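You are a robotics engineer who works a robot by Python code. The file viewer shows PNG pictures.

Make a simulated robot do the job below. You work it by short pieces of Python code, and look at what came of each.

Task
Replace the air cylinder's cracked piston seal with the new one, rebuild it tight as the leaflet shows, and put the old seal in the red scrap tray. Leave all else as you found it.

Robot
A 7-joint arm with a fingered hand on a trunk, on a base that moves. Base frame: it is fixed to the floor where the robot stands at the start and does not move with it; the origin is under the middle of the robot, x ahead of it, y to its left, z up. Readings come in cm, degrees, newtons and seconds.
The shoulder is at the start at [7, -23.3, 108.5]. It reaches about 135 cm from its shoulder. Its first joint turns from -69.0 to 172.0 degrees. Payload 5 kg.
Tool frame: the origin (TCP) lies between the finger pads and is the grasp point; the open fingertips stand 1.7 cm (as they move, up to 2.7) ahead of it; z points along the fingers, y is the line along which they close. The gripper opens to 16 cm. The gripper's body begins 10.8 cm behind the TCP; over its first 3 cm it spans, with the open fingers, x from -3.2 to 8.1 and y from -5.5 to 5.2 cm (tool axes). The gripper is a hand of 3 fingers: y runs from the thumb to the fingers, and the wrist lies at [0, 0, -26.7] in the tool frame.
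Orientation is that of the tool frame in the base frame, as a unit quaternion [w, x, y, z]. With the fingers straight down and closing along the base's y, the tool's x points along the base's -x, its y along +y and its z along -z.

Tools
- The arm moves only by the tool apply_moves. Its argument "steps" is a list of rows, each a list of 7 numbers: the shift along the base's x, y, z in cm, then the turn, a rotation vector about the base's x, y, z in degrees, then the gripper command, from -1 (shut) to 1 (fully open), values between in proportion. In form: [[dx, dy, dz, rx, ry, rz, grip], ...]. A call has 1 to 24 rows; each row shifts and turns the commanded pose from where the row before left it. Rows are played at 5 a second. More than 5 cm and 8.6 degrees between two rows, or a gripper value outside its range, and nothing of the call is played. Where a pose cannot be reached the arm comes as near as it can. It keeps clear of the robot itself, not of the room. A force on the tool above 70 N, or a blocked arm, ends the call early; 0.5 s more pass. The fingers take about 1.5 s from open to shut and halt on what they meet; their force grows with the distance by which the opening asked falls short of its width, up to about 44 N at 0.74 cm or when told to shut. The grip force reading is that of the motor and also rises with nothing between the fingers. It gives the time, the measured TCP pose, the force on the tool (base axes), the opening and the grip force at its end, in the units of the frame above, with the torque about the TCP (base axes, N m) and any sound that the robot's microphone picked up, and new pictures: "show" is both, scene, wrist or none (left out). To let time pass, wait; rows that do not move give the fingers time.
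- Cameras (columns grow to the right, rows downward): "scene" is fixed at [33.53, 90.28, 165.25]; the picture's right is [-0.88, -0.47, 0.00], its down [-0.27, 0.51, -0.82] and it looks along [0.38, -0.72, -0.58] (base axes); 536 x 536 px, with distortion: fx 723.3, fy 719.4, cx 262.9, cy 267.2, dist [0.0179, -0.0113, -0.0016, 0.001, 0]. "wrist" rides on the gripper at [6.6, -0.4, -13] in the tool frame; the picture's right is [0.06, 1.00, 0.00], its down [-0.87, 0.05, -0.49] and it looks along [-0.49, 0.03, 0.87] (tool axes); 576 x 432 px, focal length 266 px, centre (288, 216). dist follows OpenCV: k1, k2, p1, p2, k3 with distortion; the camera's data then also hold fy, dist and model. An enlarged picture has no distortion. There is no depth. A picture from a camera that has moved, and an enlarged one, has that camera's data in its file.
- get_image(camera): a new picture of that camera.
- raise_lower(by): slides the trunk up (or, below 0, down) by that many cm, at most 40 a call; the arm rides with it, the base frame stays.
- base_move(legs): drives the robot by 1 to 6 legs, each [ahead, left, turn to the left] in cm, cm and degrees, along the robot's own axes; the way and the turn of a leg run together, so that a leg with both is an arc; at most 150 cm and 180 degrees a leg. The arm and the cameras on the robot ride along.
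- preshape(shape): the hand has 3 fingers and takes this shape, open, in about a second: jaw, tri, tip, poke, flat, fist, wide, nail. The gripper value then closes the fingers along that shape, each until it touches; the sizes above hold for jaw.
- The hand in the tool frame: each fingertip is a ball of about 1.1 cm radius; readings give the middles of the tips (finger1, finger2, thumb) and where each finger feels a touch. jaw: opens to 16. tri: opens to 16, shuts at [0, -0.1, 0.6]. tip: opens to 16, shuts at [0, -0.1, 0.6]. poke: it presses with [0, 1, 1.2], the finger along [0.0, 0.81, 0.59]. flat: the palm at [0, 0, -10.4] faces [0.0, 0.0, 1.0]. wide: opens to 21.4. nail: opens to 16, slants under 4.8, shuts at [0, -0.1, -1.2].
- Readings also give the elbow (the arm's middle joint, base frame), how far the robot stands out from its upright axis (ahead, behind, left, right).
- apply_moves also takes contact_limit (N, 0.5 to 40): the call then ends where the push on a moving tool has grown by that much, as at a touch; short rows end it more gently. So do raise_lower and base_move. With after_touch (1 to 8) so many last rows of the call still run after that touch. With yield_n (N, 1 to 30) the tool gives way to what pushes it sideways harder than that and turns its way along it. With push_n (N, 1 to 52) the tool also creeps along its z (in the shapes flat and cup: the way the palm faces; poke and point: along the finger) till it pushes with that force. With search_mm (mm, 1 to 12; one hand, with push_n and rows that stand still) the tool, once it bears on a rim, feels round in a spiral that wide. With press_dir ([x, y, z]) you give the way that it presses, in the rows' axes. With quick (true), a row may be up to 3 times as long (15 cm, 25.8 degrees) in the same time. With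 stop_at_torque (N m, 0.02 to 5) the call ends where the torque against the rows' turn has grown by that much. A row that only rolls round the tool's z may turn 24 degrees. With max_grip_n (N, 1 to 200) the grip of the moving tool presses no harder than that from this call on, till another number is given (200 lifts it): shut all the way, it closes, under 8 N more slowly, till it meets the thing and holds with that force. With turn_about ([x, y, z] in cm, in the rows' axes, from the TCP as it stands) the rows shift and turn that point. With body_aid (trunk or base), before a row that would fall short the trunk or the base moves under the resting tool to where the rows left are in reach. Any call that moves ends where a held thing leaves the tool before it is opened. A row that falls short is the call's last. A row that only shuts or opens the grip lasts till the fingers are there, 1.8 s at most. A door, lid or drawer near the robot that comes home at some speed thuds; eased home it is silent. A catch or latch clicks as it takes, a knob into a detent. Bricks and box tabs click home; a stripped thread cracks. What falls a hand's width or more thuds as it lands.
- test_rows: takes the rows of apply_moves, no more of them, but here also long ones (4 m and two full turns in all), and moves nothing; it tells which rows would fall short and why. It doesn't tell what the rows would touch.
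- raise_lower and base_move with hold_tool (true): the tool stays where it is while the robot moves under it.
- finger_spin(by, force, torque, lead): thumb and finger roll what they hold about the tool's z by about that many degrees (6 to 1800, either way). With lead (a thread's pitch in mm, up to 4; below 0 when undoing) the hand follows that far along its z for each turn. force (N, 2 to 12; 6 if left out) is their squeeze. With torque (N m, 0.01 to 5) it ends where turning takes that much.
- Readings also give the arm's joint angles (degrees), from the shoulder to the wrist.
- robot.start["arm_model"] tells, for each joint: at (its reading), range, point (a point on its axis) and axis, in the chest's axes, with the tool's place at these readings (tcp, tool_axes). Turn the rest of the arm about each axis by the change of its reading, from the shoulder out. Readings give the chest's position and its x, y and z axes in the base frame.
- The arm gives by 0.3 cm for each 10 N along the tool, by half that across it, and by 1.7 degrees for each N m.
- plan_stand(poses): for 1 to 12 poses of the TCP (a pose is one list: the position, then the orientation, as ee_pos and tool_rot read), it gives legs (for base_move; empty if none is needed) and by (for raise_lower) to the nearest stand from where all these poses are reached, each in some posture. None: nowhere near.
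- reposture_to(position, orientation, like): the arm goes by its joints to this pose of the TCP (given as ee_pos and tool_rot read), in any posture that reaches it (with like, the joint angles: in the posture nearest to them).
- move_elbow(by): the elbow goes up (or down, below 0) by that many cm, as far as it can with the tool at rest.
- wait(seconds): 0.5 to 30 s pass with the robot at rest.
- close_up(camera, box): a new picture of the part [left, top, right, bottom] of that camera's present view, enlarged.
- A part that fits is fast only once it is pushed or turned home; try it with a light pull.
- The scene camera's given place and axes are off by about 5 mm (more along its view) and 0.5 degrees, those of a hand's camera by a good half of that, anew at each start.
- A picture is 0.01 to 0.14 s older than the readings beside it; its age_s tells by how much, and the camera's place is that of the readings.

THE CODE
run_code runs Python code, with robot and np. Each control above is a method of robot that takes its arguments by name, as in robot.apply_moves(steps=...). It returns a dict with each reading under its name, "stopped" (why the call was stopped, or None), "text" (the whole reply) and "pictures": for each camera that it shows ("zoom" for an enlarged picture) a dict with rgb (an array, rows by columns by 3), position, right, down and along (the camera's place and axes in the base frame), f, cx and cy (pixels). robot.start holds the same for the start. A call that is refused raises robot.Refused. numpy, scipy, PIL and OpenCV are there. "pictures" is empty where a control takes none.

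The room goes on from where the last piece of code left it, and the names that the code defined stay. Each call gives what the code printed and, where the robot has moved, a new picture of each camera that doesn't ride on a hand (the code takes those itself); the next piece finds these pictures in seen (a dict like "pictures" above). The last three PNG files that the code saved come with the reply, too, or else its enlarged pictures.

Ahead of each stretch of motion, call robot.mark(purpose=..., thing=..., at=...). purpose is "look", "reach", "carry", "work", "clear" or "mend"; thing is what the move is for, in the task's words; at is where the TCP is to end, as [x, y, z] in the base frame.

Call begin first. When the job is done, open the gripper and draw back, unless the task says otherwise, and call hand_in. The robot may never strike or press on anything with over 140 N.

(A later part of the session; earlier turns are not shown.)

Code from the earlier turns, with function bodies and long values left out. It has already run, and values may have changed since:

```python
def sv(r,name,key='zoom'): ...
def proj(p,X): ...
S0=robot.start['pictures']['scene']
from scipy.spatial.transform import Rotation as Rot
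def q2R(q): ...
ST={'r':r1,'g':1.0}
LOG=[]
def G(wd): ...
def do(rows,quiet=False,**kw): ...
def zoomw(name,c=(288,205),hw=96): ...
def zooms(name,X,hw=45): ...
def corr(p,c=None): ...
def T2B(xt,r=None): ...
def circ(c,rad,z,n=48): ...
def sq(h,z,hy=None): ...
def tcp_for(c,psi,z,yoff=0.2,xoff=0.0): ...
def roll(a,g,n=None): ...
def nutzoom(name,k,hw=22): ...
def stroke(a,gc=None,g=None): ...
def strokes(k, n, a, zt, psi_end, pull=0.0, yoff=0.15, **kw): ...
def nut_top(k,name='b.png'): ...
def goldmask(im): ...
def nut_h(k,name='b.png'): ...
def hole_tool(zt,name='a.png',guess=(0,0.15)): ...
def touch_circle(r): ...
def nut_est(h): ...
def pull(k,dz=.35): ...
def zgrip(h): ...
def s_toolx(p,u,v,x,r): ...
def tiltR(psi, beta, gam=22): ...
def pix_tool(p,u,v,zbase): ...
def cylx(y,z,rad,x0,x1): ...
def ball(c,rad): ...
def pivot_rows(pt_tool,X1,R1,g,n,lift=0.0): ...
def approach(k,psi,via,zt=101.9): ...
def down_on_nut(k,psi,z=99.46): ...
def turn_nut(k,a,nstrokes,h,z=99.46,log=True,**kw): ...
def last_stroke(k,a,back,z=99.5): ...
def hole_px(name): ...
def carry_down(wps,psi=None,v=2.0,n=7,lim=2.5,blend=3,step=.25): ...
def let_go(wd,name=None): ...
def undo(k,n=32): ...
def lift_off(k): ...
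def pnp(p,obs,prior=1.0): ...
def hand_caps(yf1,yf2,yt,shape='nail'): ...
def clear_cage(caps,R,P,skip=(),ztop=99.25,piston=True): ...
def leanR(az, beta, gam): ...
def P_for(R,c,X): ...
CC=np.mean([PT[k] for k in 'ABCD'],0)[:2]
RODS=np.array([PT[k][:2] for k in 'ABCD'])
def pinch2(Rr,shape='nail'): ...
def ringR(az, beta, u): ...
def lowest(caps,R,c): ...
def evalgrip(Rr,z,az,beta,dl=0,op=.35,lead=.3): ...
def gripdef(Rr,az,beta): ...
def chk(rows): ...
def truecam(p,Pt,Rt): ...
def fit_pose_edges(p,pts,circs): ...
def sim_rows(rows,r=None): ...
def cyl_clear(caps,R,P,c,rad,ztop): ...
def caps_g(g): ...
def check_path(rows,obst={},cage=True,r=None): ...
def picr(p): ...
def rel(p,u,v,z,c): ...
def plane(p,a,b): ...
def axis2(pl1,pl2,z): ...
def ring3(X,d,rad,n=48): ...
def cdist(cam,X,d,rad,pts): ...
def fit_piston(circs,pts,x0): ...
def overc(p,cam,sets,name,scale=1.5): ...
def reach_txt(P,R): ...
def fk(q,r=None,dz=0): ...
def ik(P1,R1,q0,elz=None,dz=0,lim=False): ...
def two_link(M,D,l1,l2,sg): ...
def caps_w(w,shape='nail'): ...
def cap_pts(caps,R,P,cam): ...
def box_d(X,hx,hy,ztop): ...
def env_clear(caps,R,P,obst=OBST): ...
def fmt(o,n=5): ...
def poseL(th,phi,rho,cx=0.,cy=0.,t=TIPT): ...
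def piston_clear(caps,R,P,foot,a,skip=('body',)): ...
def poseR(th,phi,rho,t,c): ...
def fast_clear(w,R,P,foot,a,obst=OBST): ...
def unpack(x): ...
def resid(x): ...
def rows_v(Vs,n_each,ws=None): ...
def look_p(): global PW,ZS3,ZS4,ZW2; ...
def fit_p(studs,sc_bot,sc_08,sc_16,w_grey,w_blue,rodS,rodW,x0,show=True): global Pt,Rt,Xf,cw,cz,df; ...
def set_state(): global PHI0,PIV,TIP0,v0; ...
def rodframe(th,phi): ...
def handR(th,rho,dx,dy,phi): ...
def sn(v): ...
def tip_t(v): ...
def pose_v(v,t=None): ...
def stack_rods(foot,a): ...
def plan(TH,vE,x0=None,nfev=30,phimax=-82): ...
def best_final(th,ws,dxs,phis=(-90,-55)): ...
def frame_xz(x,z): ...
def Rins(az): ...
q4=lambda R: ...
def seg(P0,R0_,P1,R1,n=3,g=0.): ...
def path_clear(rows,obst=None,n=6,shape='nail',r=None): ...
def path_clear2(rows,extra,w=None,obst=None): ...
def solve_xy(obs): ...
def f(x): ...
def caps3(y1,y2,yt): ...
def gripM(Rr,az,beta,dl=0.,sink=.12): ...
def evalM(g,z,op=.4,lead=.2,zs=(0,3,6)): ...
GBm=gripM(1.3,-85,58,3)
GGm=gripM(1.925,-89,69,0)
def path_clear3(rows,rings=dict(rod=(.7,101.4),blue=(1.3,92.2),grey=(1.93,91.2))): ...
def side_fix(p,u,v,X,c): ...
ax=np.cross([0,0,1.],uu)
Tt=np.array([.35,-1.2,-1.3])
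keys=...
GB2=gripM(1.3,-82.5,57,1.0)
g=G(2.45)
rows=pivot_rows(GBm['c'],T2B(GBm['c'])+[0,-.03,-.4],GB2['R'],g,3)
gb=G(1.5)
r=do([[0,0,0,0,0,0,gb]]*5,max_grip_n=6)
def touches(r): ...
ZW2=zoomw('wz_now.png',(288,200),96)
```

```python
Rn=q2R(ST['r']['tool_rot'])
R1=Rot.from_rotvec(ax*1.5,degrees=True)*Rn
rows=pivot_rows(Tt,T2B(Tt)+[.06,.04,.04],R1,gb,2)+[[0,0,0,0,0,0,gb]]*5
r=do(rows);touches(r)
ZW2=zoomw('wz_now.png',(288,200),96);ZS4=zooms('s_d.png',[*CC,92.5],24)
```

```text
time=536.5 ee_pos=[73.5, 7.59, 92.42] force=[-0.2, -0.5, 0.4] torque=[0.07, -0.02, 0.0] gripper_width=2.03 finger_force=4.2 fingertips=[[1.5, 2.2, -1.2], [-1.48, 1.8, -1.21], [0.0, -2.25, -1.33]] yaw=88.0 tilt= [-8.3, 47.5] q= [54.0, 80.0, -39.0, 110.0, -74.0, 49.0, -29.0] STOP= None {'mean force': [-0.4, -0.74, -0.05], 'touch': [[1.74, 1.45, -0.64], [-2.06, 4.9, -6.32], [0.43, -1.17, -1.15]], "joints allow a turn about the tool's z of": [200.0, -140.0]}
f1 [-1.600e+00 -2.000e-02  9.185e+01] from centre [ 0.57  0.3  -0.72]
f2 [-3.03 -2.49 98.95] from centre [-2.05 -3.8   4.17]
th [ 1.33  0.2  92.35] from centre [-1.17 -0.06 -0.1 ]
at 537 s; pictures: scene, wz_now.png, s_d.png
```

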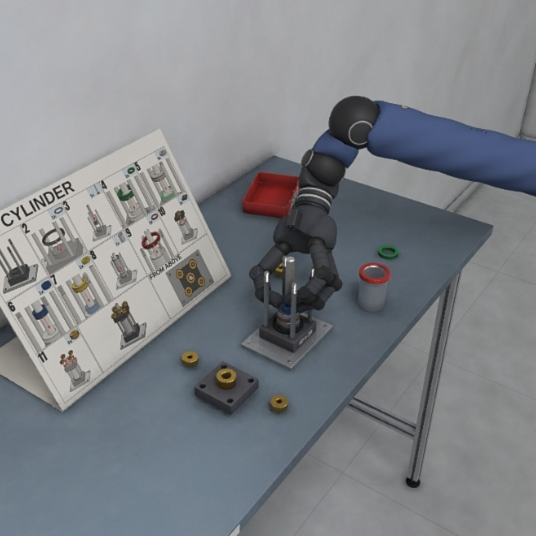

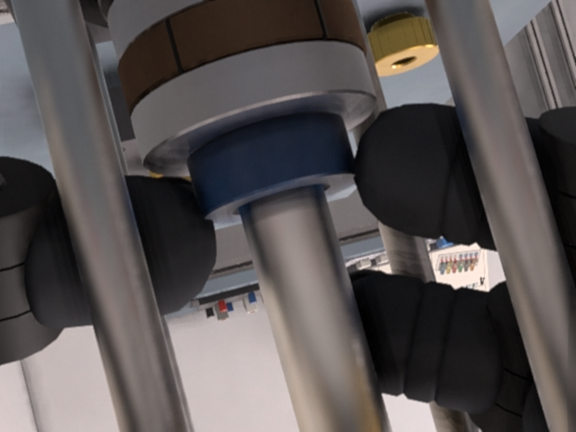

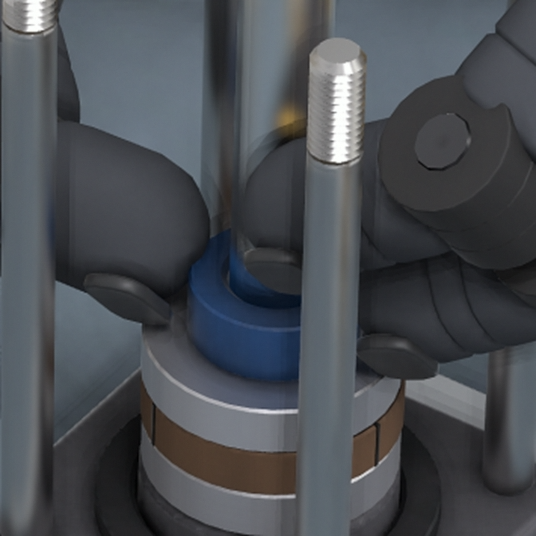

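```python
r=do([[0,.02,.15,0,0,0,gb],[0,0,.15,0,0,0,gb],[0,0,0,0,0,0,gb],[0,0,0,0,0,0,gb]]);touches(r)
ZW2=zoomw('wz_now.png',(288,180),96);ZS4=zooms('s_d.png',[*CC,91.5],24)
```

```text
time=537.6 ee_pos=[73.45, 7.7, 92.81] force=[-1.3, -1.3, -0.3] torque=[0.07, -0.08, -0.01] gripper_width=1.92 finger_force=5.9 fingertips=[[1.41, 1.92, -1.18], [-1.46, 1.85, -1.31], [0.0, -1.98, -1.41]] yaw=87.9 tilt= [-8.2, 47.4] q= [54.0, 80.0, -39.0, 110.0, -74.0, 49.0, -29.0] STOP= None {'mean force': [-1.84, -1.5, -0.95], 'touch': [[1.51, 1.17, -0.91], [-1.9, 5.02, -6.2], [0.58, -1.32, -1.03]], "joints allow a turn about the tool's z of": [200.0, -140.0]}
f1 [-1.280e+00 -1.000e-02  9.248e+01] from centre [ 0.65  0.14 -0.45]
f2 [-3.26 -2.34 99.19] from centre [-2.2  -3.69  3.97]
th [ 1.36  0.32 92.51] from centre [-0.84  0.01 -0.46]
at 538 s; pictures: scene, wz_now.png, s_d.png
```

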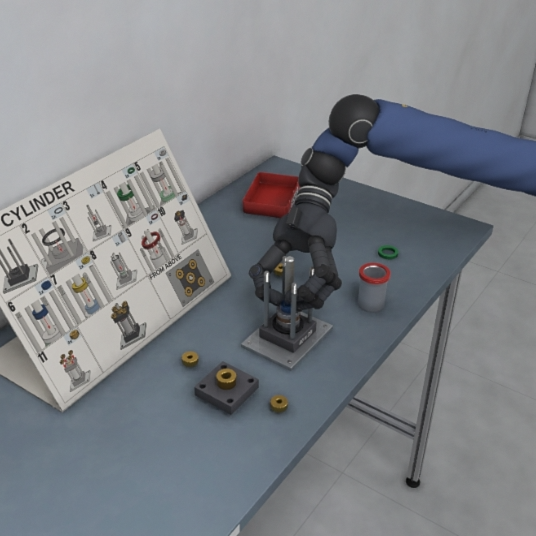

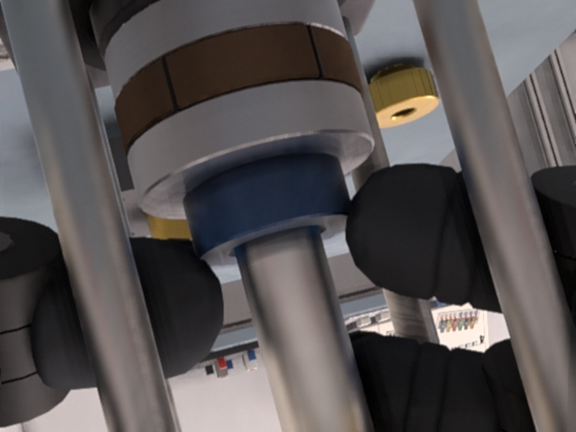

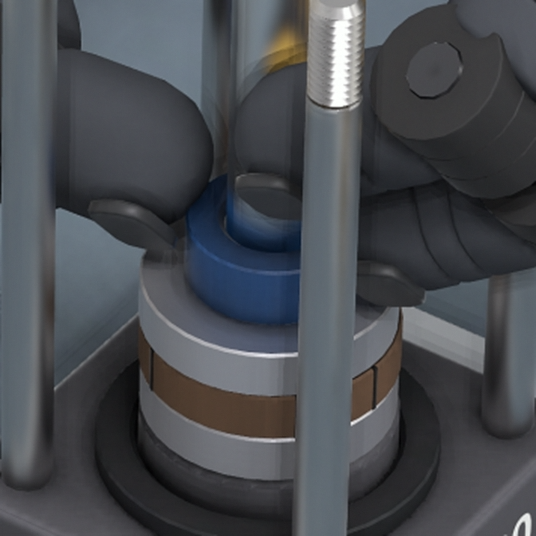

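```python
print(GGm['w'],GGm['a'],GGm['b'],T2B(GBm['c']).round(2),T2B(GBm['c'],picr(ZW2)).round(2))
gO=G(4.15);X0=T2B(GGm['c'])
rowsA=pivot_rows(GGm['c'],[CC[0]+.05,CC[1]+.02,92.75],GGm['R'],gO,3)
for i,w in enumerate((2.4,3.3,4.15)): rowsA[i][6]=G(w)
rowsB=[[0,0,-z,0,0,0,gO] for z in(.5,.6,.4)]
print(np.round(rowsA,2));print(fmt(path_clear3(rowsA+rowsB),7),chk(rowsA+rowsB))
```

```text
3.216303497798492 2.808151748899246 2.668151748899246 [73.43  6.24 92.88] [73.45  6.13 92.71]
[[ 0.02 -0.02  0.05  3.66 -1.03 -1.4  -0.7 ]
 [ 0.03 -0.04  0.08  5.04 -1.42 -1.92 -0.59]
 [ 0.02 -0.03  0.05  3.66 -1.03 -1.4  -0.48]]
A:f2p=0.16 blue:f1d=0.23 B:f2d=0.27 grey:f1d=0.29 rod:f2d=0.36 C:td=0.41 D:td=1.69 True
at 538 s; pictures: scene
```

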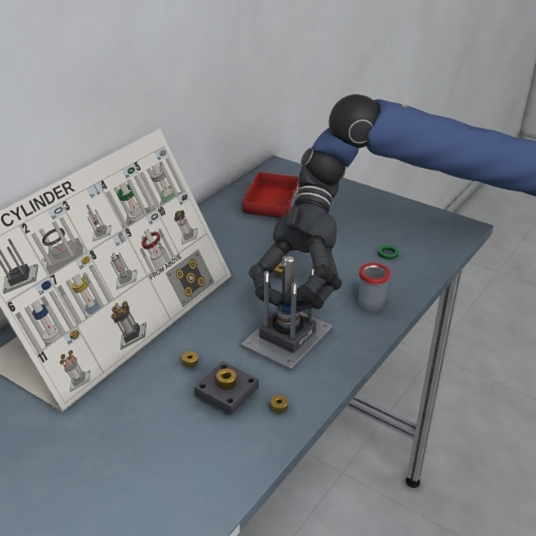

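```python
robot.mark(purpose='reach',thing='grey ring with blue ring',at=[float(x) for x in P_for(GGm['R'],GGm['c'],[*CC,90.95])])
r=do(rowsA+[[0,0,-z,0,0,0,gO] for z in(.2,.5,.55,.35)],contact_limit=5)
ZW2=zoomw('wz_now.png',(288,200),96);ZS4=zooms('s_d.png',[*CC,91.5],30)
print(T2B(GGm['c']).round(2),T2B(GGm['c'],picr(ZW2)).round(2))
```

```text
time=539.5 ee_pos=[73.43, 7.57, 91.37] force=[-0.5, 0.5, -0.4] torque=[0.0, -0.03, 0.01] gripper_width=4.05 finger_force=0.1 fingertips=[[1.46, 3.11, -1.13], [-1.44, 3.13, -1.26], [0.04, -3.32, -1.37]] yaw=86.9 tilt= [-2.8, 53.4] q= [40.0, 90.0, -40.0, 113.0, -40.0, 55.0, -19.0] STOP= None {"joints allow a turn about the tool's z of": [190.0, -150.0]}
[73.29  6.14 91.13] [73.3   5.85 91.12]
at 540 s; pictures: scene, wz_now.png, s_d.png
```

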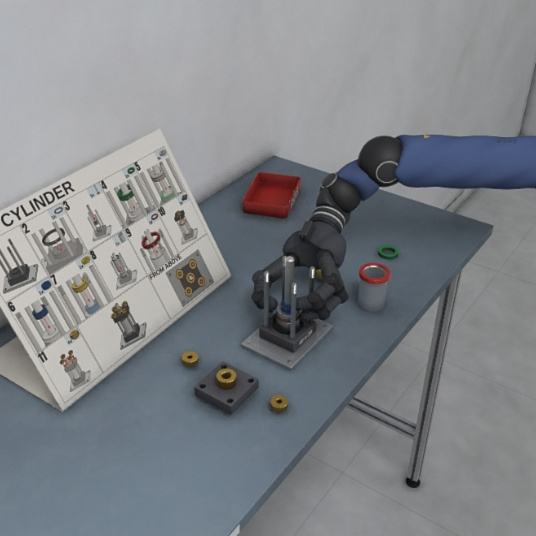

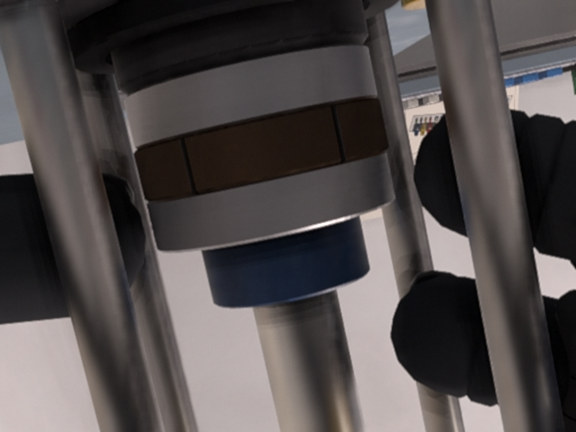

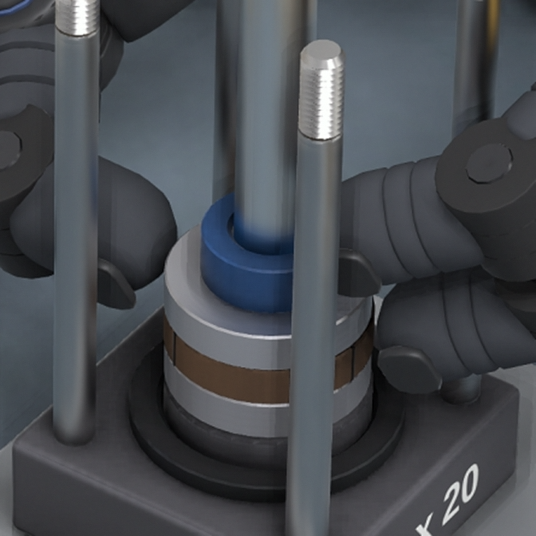

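```python
def rfix(X,c,r=None):
    r=dict(r or ST['r']);r['ee_pos']=list(np.array(X)-q2R(r['tool_rot']).apply(c));return r
print(side_fix(ZW2,272,201,[*CC,90.8],GGm['c']))
rt=rfix([CC[0]-.1,CC[1],90.93],GGm['c'])
cam=corr(ZS4);Rn=q2R(rt['tool_rot'])
ft=ST['r']['fingertips'];cp=caps3(3.11,3.13,3.32)
overc(ZS4,cam,[cap_pts([x for x in cp if x[3] in('td','f1d','f2d')],Rn,np.array(rt['ee_pos']),cam),circ(CC,1.925,91.2)],'o1.png',1.6)
# depth from the apparent spacing of tie rods A and D in the wrist picture
def rod_px(cam,i,z): 
    X=np.array([*RODS[i],z]);return proj(cam,X)[0]
for dy in(-.3,0,.3):
    c=truecam(ZW2,np.array(rt['ee_pos'])+[0,dy,0],q2R(picr(ZW2)['tool_rot']));print(dy,rod_px(c,3,90.5).round(0),rod_px(c,0,90.5).round(0),rod_px(c,3,92.5).round(0),rod_px(c,0,92.5).round(0))
for v in (120,250,380):
    row=ZW2['rgb'][v].astype(int).mean(1);e=np.abs(np.diff(row));idx=[i for i in range(1,574) if e[i]>5 and e[i]>=e[i-1] and e[i]>=e[i+1]];print(v,idx)
```

```text
(array([ 0.18716036,  0.30826447, -0.12415974]), array([73.4919738 ,  6.15672507, 90.99871937]))
-0.3 [100. 228.] [481. 141.] [137. 374.] [507. 284.]
0 [ 94. 230.] [487. 141.] [132. 380.] [513. 288.]
0.3 [ 88. 233.] [492. 141.] [127. 387.] [519. 292.]
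120 [19, 86, 103, 106, 124, 127, 128, 237, 239, 240, 332, 337, 383, 388, 394, 402, 405, 411, 414, 417, 419, 421, 423, 426, 428, 430, 433, 436, 439, 445, 458, 461, 507, 511, 561, 570, 573]
250 [52, 61, 63, 66, 105, 107, 109, 120, 144, 151, 154, 158, 169, 179, 190, 198, 200, 206, 209, 365, 389, 401, 403, 406, 408, 410, 419, 429, 470, 525, 532, 537]
380 [86, 94, 97, 100, 102, 147, 152, 160, 162, 173, 185, 268, 302, 304, 331, 342, 352, 355, 413, 415, 492, 517, 519, 521, 540, 546, 556]
at 540 s; pictures: o1.png
```

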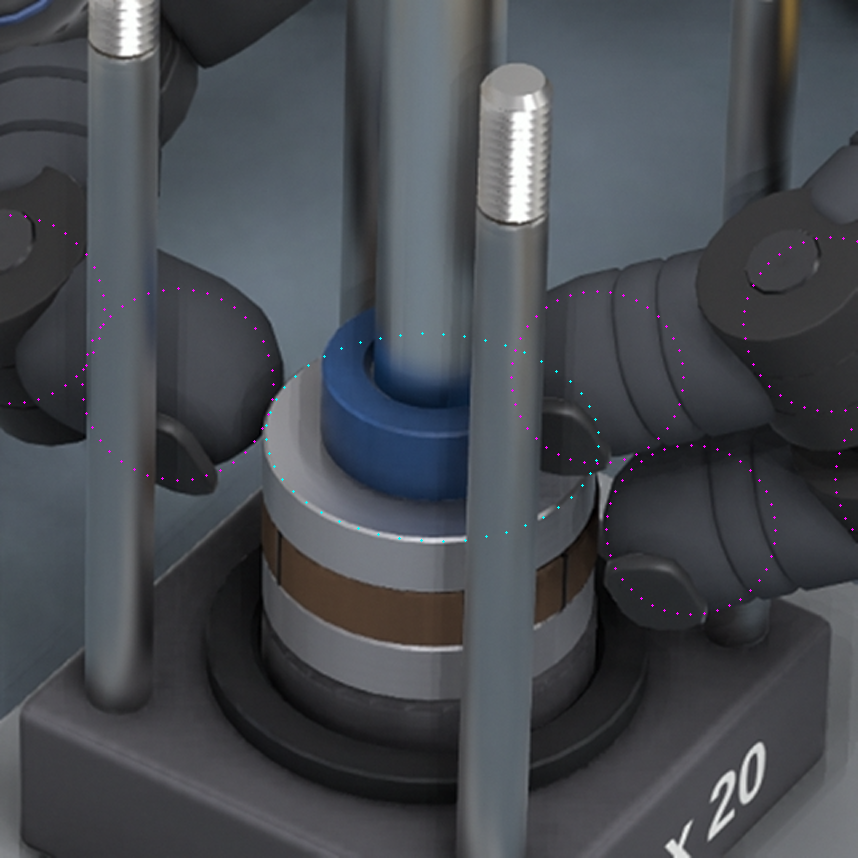

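```python
gq=G(2.85)
r=do([[.13,.05,-.04,0,0,0,gO]]+[[0,0,0,0,0,0,gq]]*5,max_grip_n=4.5);touches(r)
Zg=zoomw('wz_a.png',(288,200),96)
robot.mark(purpose='carry',thing='grey ring with blue ring',at=[75.0,-11.0,88.0])
r=do([[0,0,.15,0,0,0,gq],[0,0,.18,0,0,0,gq],[0,0,0,0,0,0,gq],[0,0,0,0,0,0,gq]]);touches(r)
ZW2=zoomw('wz_now.png',(288,200),96);ZS4=zooms('s_d.png',[*CC,91.5],24)
```

```text
time=541.3 ee_pos=[73.68, 7.64, 91.33] force=[-0.7, -0.6, -1.0] torque=[0.0, -0.01, 0.01] gripper_width=3.18 finger_force=4.6 fingertips=[[1.57, 2.65, -1.22], [-1.54, 2.36, -1.4], [0.0, -2.81, -1.41]] yaw=87.0 tilt= [-2.9, 53.3] q= [40.0, 89.0, -40.0, 113.0, -40.0, 55.0, -20.0] STOP= None {'mean force': [-0.36, -0.15, 0.19], 'touch': [[1.23, 1.92, -1.21], None, [0.22, -1.84, -1.14]], "joints allow a turn about the tool's z of": [190.0, -150.0]}
f1 [-1.770e+00  1.000e-02  9.117e+01] from centre [0.79 0.1  0.11]
th [ 2.12  0.25 91.06] from centre [-1.01  0.22 -0.04]
time=542.4 ee_pos=[73.65, 7.63, 91.58] force=[0.3, 0.8, -1.7] torque=[0.01, 0.03, -0.01] gripper_width=3.14 finger_force=4.9 fingertips=[[1.57, 2.65, -1.22], [-1.44, 2.25, -1.33], [0.0, -2.81, -1.41]] yaw=87.1 tilt= [-2.9, 53.4] q= [40.0, 89.0, -40.0, 113.0, -40.0, 55.0, -19.0] STOP= None {'mean force': [-0.12, -0.02, -2.03], 'touch': [[1.29, 1.92, -1.16], None, [0.19, -1.76, -1.18]], "joints allow a turn about the tool's z of": [190.0, -150.0]}
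f1 [-1.820e+00  2.000e-02  9.134e+01] from centre [0.77 0.12 0.04]
th [ 2.02  0.22 91.37] from centre [-1.07  0.2   0.02]
at 542 s; pictures: scene, wz_a.png, wz_now.png, s_d.png
```

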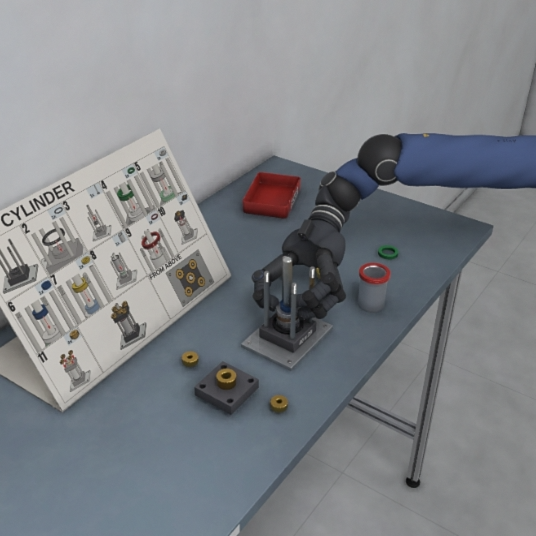

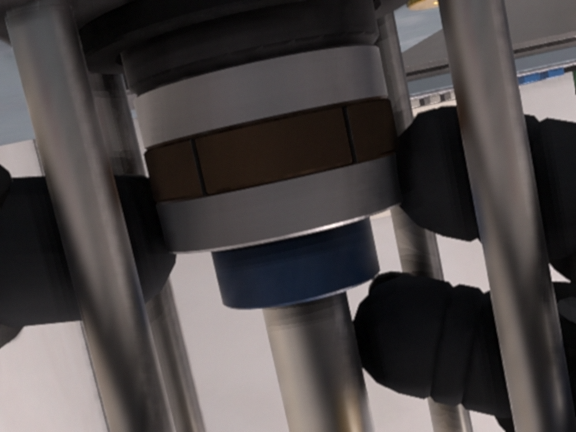

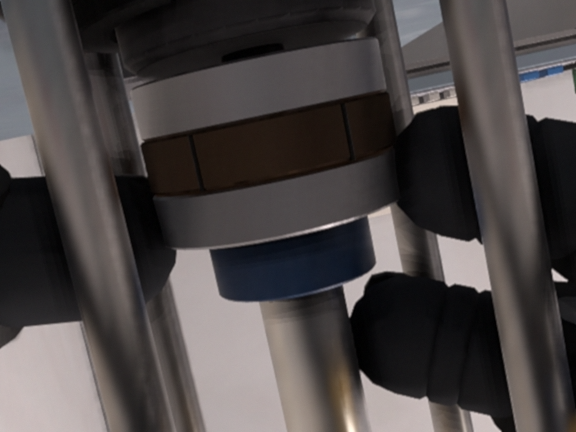

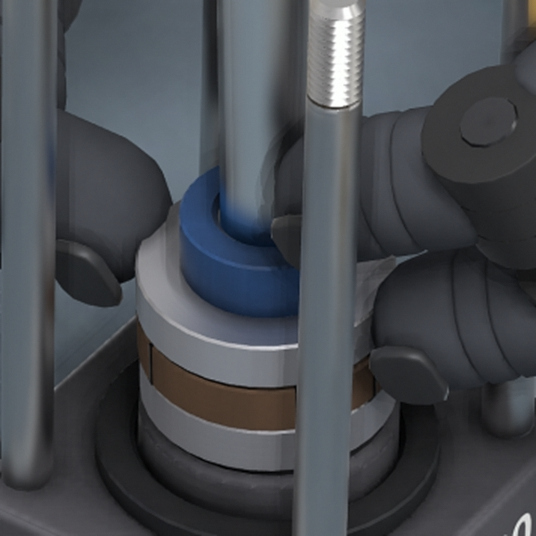

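```python
robot.mark(purpose='work',thing='press the piston home on its pin',at=[73.65,7.62,91.1])
gp=G(2.55)
r=do([[0,0,-z,0,0,0,gp] for z in(.12,.12,.1,.1,.1,.1,.1)],max_grip_n=14,contact_limit=13);touches(r)
ZW2=zoomw('wz_now.png',(288,200),96)
sv(robot.close_up(camera='scene',box=[45,335,115,405]),'l2.png');
```

```text
time=544.0 ee_pos=[73.71, 7.56, 91.18] force=[0.4, 1.0, 9.0] torque=[-0.1, -0.08, -0.01] gripper_width=2.79 finger_force=14.3 fingertips=[[1.48, 2.73, -1.12], [-1.52, 2.15, -1.4], [-0.05, -2.61, -1.35]] yaw=87.3 tilt= [-3.0, 53.3] q= [40.0, 89.0, -40.0, 113.0, -41.0, 55.0, -20.0] STOP= None {'touch': [[1.42, 1.88, -1.1], [-1.67, 1.3, -1.73], [0.39, -1.69, -1.02]], "joints allow a turn about the tool's z of": [190.0, -150.0]}
f1 [-1.750e+00 -5.000e-02  9.079e+01] from centre [ 0.83  0.   -0.17]
f2 [-0.37  0.46 93.64] from centre [ 0.88 -0.29  0.04]
th [ 1.96  0.23 90.77] from centre [-1.02  0.19 -0.28]
at 544 s; pictures: scene, wz_now.png, l2.png
```

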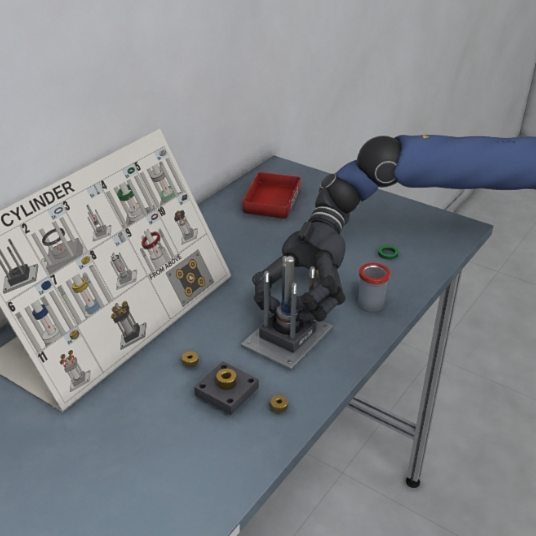

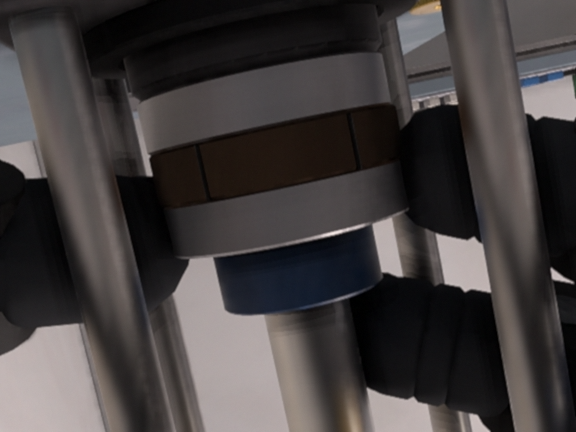

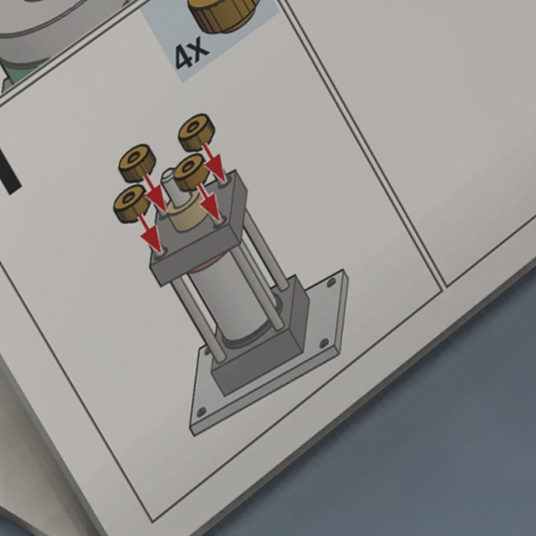

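```python
gq=G(2.87)
r=do([[0,0,.2,0,0,0,gq],[0,0,.1,0,0,0,gq],[0,0,0,0,0,0,gq],[0,0,.15,0,0,0,gq],[0,0,.15,0,0,0,gq],[0,0,0,0,0,0,gq],[0,0,0,0,0,0,gq]],max_grip_n=7);touches(r)
ZW2=zoomw('wz_now.png',(288,200),96);ZS4=zooms('s_d.png',[*CC,91.5],24)
```

```text
time=545.7 ee_pos=[73.65, 7.47, 91.44] force=[0.3, -0.2, 0.3] torque=[0.0, -0.02, 0.0] gripper_width=2.76 finger_force=0.0 fingertips=[[1.54, 2.68, -1.11], [-1.52, 2.15, -1.4], [-0.05, -2.61, -1.35]] yaw=87.1 tilt= [-2.8, 53.4] q= [40.0, 89.0, -40.0, 113.0, -41.0, 55.0, -20.0] STOP= None {'mean force': [-0.73, 0.3, -0.74], 'touch': [[1.4, 1.92, -1.2], [-1.5, 1.34, -1.79], [0.21, -1.7, -1.36]], "joints allow a turn about the tool's z of": [190.0, -150.0]}
f1 [-1.84 -0.21 91.12] from centre [ 0.77 -0.07 -0.04]
f2 [-0.5   0.25 93.78] from centre [ 0.8  -0.41 -0.09]
th [ 1.96 -0.11 91.3 ] from centre [-0.94 -0.06  0.01]
at 546 s; pictures: scene, wz_now.png, s_d.png
```

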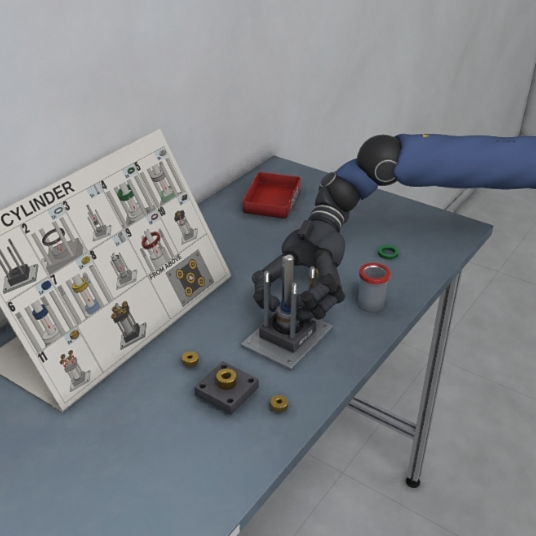

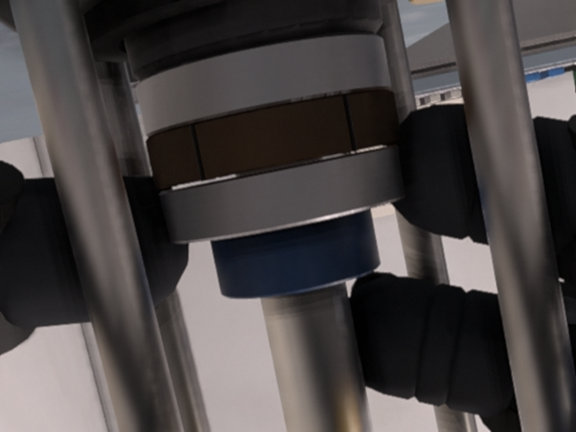

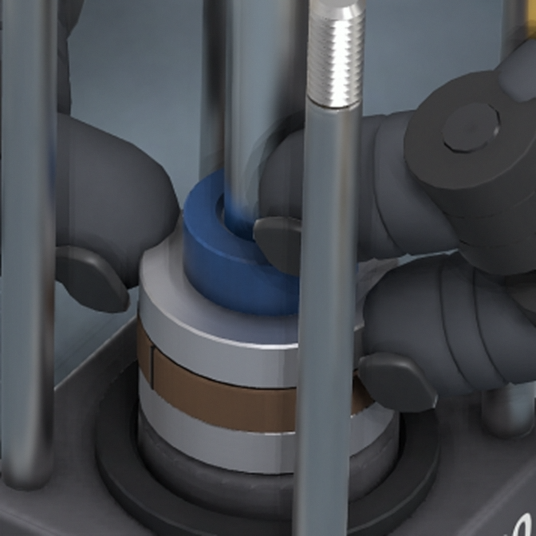

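```python
gq=G(2.5)
r=do([[0,0,0,0,0,0,gq]]*3,max_grip_n=7)
r=do([[0,0,.13,0,0,0,gq],[0,0,.13,0,0,0,gq],[0,0,0,0,0,0,gq],[0,0,0,0,0,0,gq]]);touches(r)
ZW2=zoomw('wz_now.png',(288,200),96);ZS4=zooms('s_d.png',[*CC,91.5],24)
```

```text
time=547.0 ee_pos=[73.66, 7.46, 91.44] force=[0.0, 0.8, -0.1] torque=[-0.03, 0.0, -0.03] gripper_width=2.52 finger_force=4.7 fingertips=[[1.56, 2.49, -1.05], [-1.52, 2.15, -1.4], [-0.02, -2.42, -1.27]] yaw=87.1 tilt= [-2.8, 53.4] q= [40.0, 89.0, -40.0, 113.0, -41.0, 55.0, -20.0] STOP= None {'mean force': [-0.35, 0.07, -0.04], 'touch': [[1.41, 1.88, -1.19], [-1.37, 1.21, -1.78], [0.32, -1.7, -1.03]], "joints allow a turn about the tool's z of": [190.0, -150.0]}
time=548.4 ee_pos=[73.73, 7.53, 91.72] force=[0.5, -0.4, -2.2] torque=[-0.01, -0.01, 0.01] gripper_width=2.48 finger_force=2.5 fingertips=[[1.56, 2.49, -1.05], [-1.46, 2.02, -1.33], [-0.02, -2.42, -1.27]] yaw=87.1 tilt= [-2.8, 53.4] q= [40.0, 90.0, -40.0, 113.0, -41.0, 55.0, -19.0] STOP= None {'mean force': [0.47, -0.09, -1.44], 'touch': [[1.37, 1.9, -1.06], [-1.4, 1.34, -1.9], [0.24, -1.69, -1.03]], "joints allow a turn about the tool's z of": [190.0, -150.0]}
f1 [-1.740e+00 -1.000e-02  9.137e+01] from centre [0.62 0.03 0.02]
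f2 [-0.44  0.17 94.01] from centre [ 0.67 -0.59 -0.03]
th [ 2.01  0.24 91.44] from centre [-0.78  0.17 -0.13]
at 548 s; pictures: scene, wz_now.png, s_d.png
```

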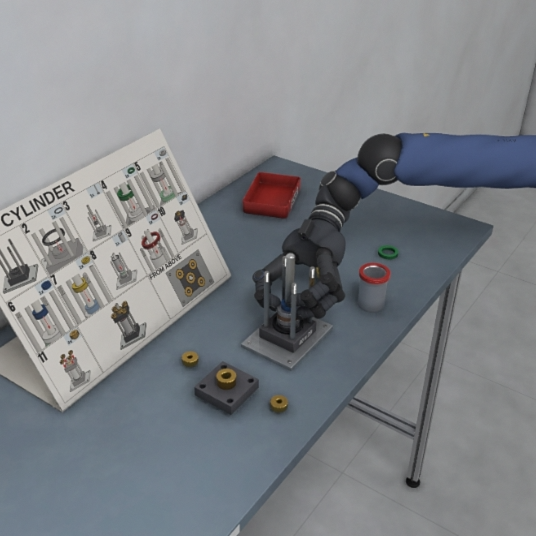

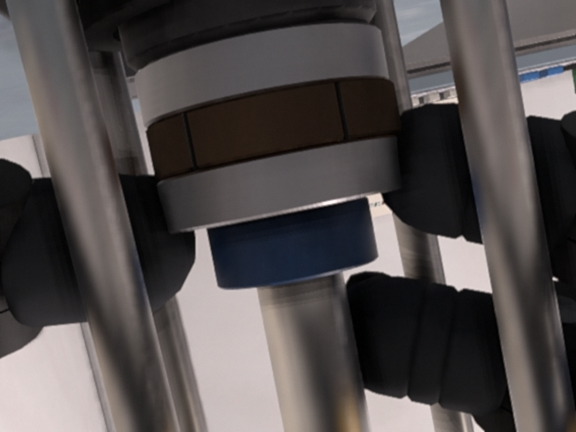

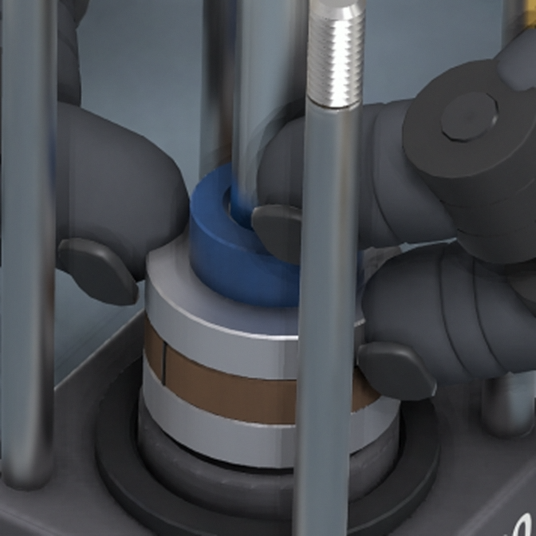

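```python
robot.mark(purpose='mend',thing='set the piston back on its seat',at=[73.65,7.55,91.35])
r=do([[0,0,-.15,0,0,0,gq],[0,0,-.15,0,0,0,gq],[0,0,0,0,0,0,gO]],contact_limit=6)
ZW2=zoomw('wz_now.png',(288,200),96);ZS4=zooms('s_d.png',[*CC,91.5],24)
ZB=zoomw('wz_b.png',(290,215),48)
```

```text
time=549.9 ee_pos=[73.64, 7.6, 91.35] force=[-0.1, 0.6, -0.4] torque=[-0.03, 0.01, -0.01] gripper_width=3.83 finger_force=0.0 fingertips=[[1.52, 3.1, -1.15], [-1.5, 3.06, -1.2], [-0.07, -3.21, -1.28]] yaw=87.0 tilt= [-2.8, 53.4] q= [40.0, 90.0, -40.0, 113.0, -40.0, 55.0, -19.0] STOP= None {"joints allow a turn about the tool's z of": [190.0, -150.0]}
at 550 s; pictures: scene, wz_now.png, s_d.png, wz_b.png
```

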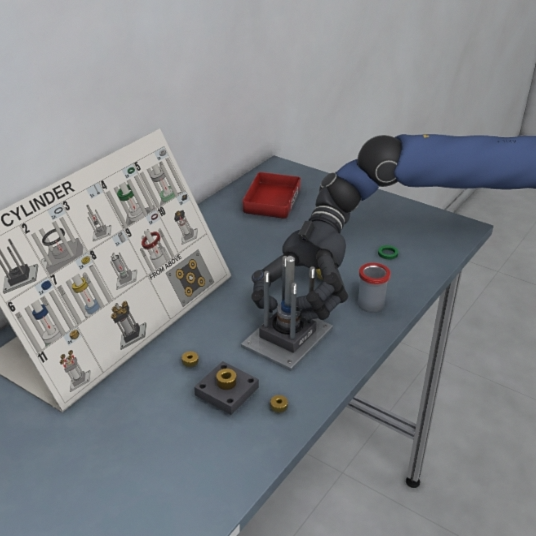

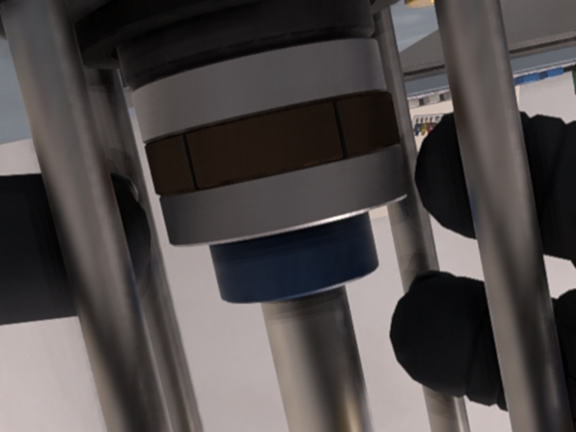

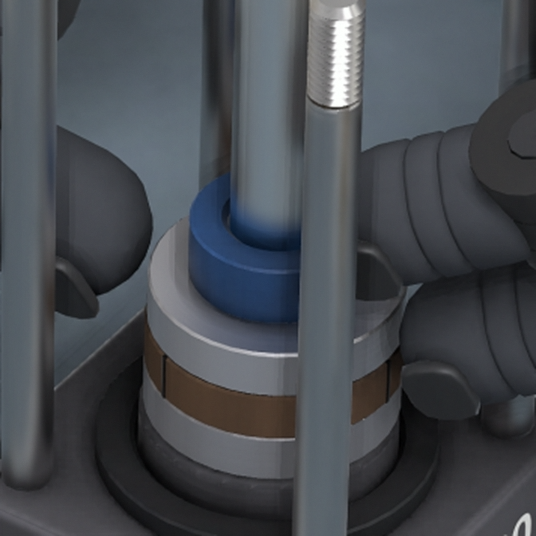

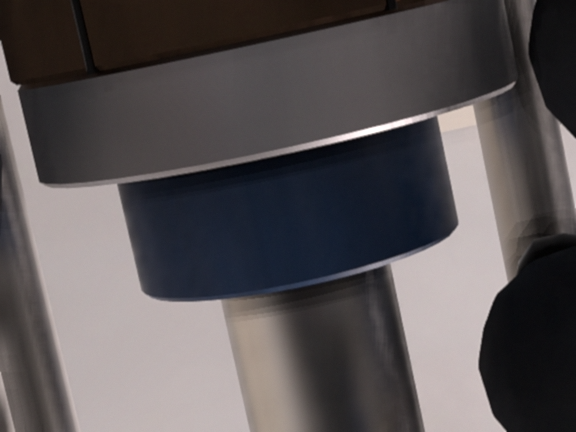

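```python
import inspect, os
print(os.getcwd())
print(sorted([f for f in os.listdir('.') if f.endswith('.png')])[:400])
r=robot.get_image(camera='scene')
from PIL import Image
Image.fromarray(r['pictures']['scene']['rgb']).resize((1072,1072),Image.LANCZOS).save('now_scene.png')
r=robot.get_image(camera='wrist')
Image.fromarray(r['pictures']['wrist']['rgb']).resize((1152,864),Image.LANCZOS).save('now_wrist.png')
print(r['text'])
```

```text
/workdir/runs/start0
['a.png', 'b.png', 'c.png', 'l1.png', 'l2.png', 'l3.png', 'o1.png', 'o2.png', 'o3.png', 's_a.png', 's_b.png', 's_c.png', 's_d.png', 's_e.png', 's_now.png', 'sc.png', 'w_now.png', 'wz2.png', 'wz_a.png', 'wz_b.png', 'wz_now.png']
taken
at 550 s; pictures: now_scene.png, now_wrist.png
```

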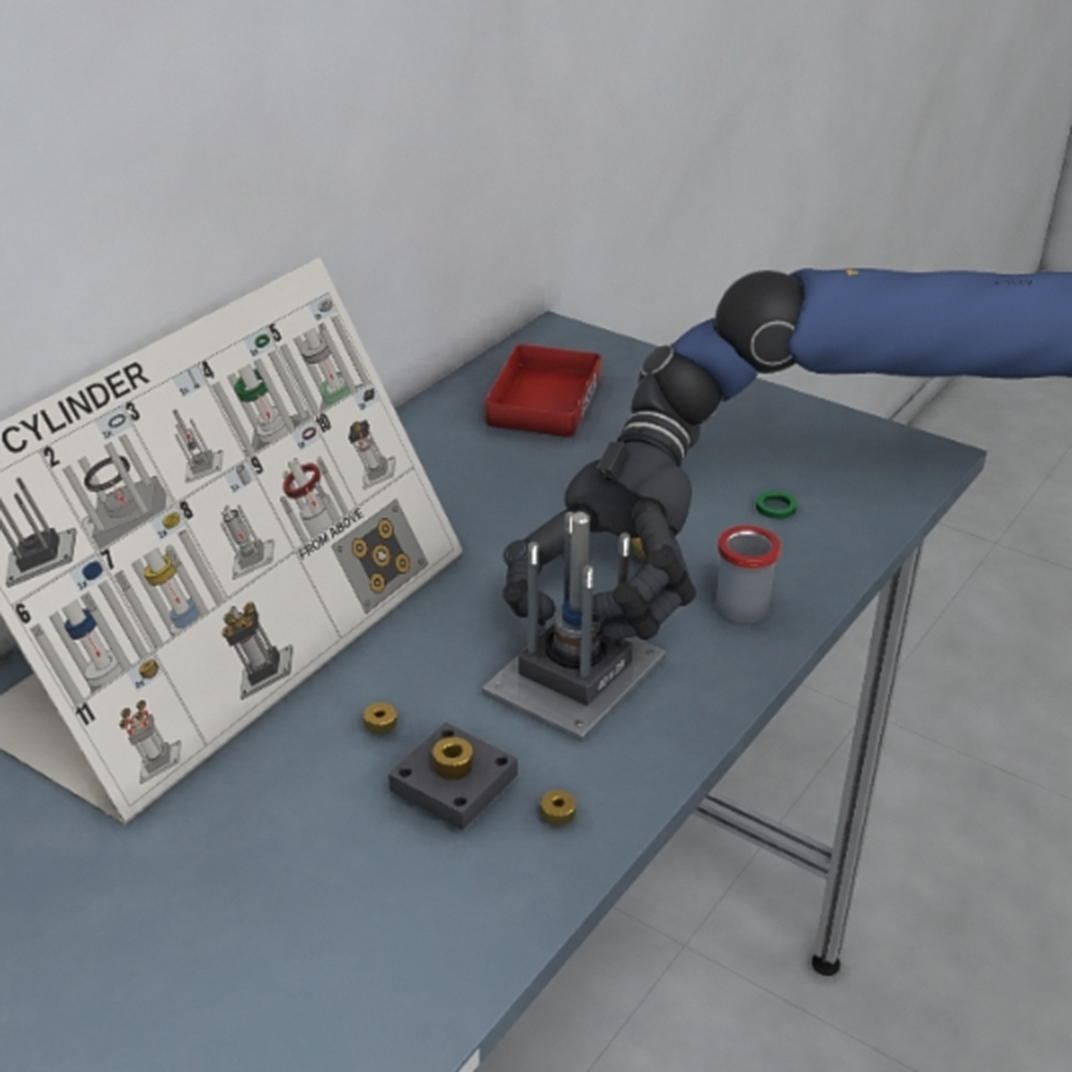

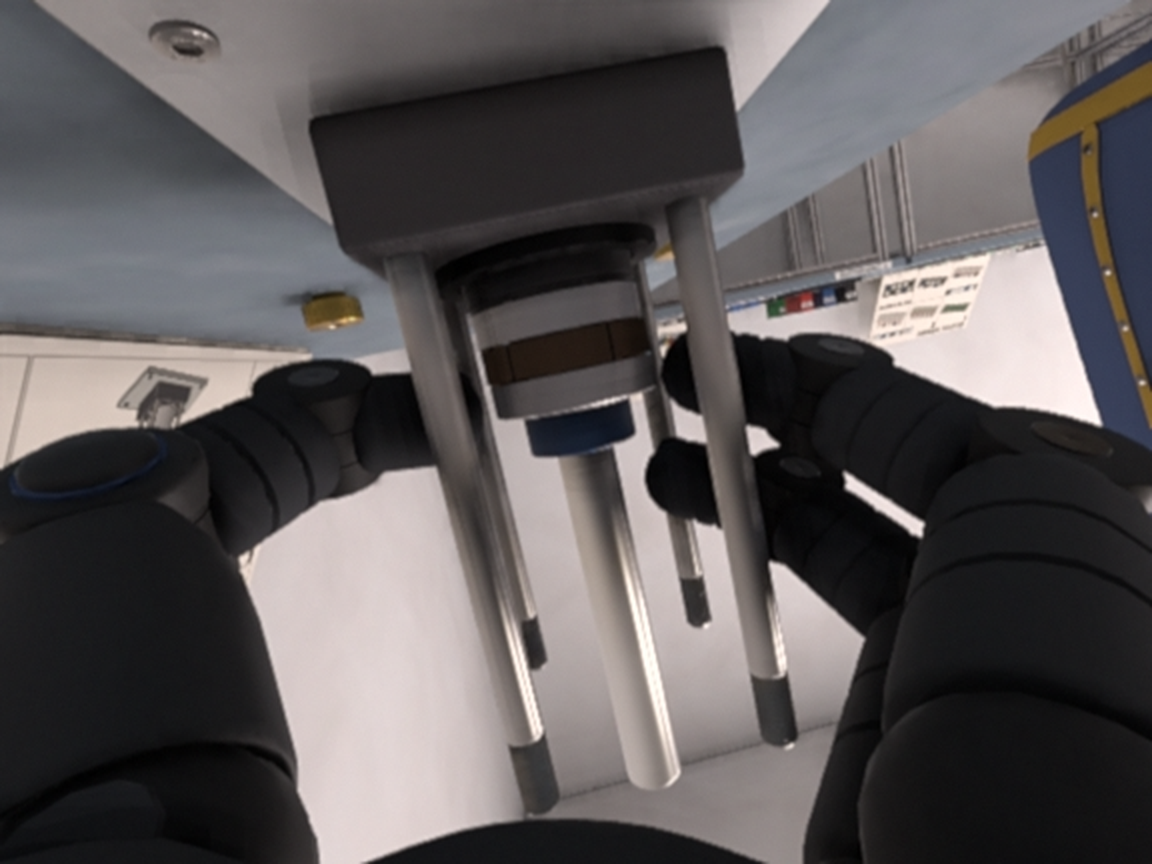

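```python
def cu(cam,box,name):
    r=robot.close_up(camera=cam,box=box);im=r['pictures']['zoom']['rgb'];Image.fromarray(im).save(name);return r['pictures']['zoom']
cu('scene',[0,275,115,390],'l1.png')
cu('scene',[70,135,185,250],'l2.png')
cu('wrist',[220,110,360,260],'l3.png')
```

```text
at 550 s; pictures: l1.png, l2.png, l3.png
```

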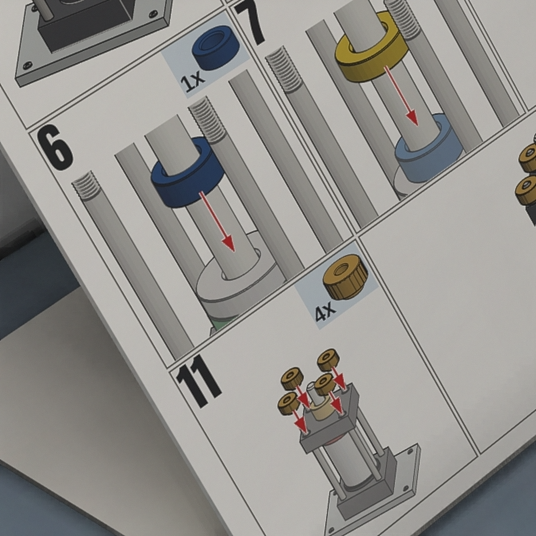

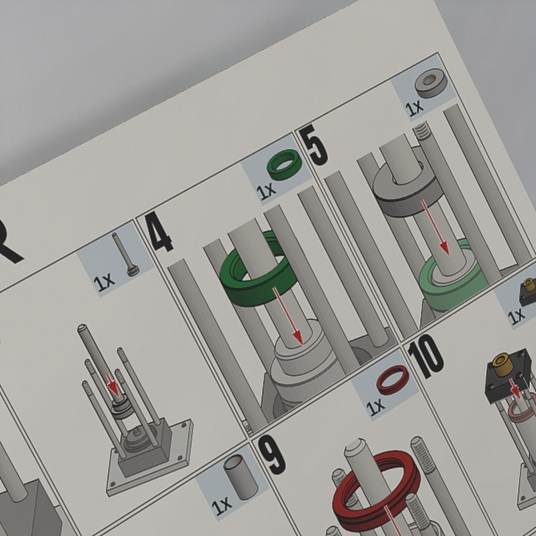

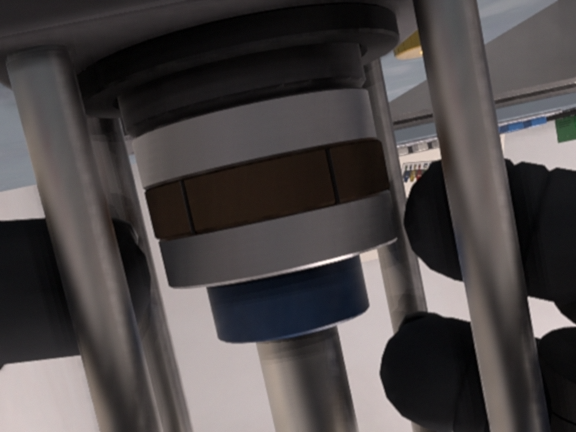

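```python
def cu_avg(cam,box,name,n=4,flip=False,gain=1.,sc=2):
    ims=[]
    for i in range(n):
        r=robot.close_up(camera=cam,box=box);ims.append(r['pictures']['zoom']['rgb'].astype(float))
    im=np.clip(255*(np.mean(ims,0)/255)**(1/gain),0,255).astype(np.uint8)
    I=Image.fromarray(im)
    if flip: I=I.rotate(180)
    I=I.resize((I.width*sc,I.height*sc),Image.LANCZOS);I.save(name);p=r['pictures']['zoom'];p['rgb']=np.mean(ims,0).astype(np.uint8);return p
pz=cu_avg('wrist',[240,165,336,237],'l1.png',flip=True,gain=1.5)
print(pz['position'],pz['f'])
c=proj(S0,[*CC,91.5])[0];ps=cu_avg('scene',[int(c[0]-22),int(c[1]-22),int(c[0]+22),int(c[1]+22)],'l2.png',gain=1.3)
print(ST['r']['text'])
```

```text
[73.   -7.03 89.86] 1595.6
time: 549.9
ee_pos: [73.64, 7.6, 91.35]
tool_rot: [0.327, -0.512, 0.647, 0.461]
force: [-0.1, 0.6, -0.4]
torque: [-0.03, 0.01, -0.01]
gripper_width: 3.83
finger_force: 0.0
shape: nail
fingertips: [[1.52, 3.1, -1.15], [-1.5, 3.06, -1.2], [-0.07, -3.21, -1.28]]
joint angles: [39.5, 89.5, -40.1, 112.9, -40.4, 54.9, -19.4]
elbow: [30.11, -38.62, 108.15]
joints allow a turn about the tool's z of: [190.0, -150.0]
trunk travel left (down, up): [-47.6, 46.4]
robot x, y, heading: [8.53, 38.27, 7.8]
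stands out: [69.2, 28.0, 28.0, 88.1]
chest position: [8.98, 37.63, 108.47]
chest axes: [[0.991, 0.1336, -0.0023], [-0.1336, 0.991, 0.0062], [0.0031, -0.0058, 1.0]]
at 550 s; pictures: l1.png, l2.png
```

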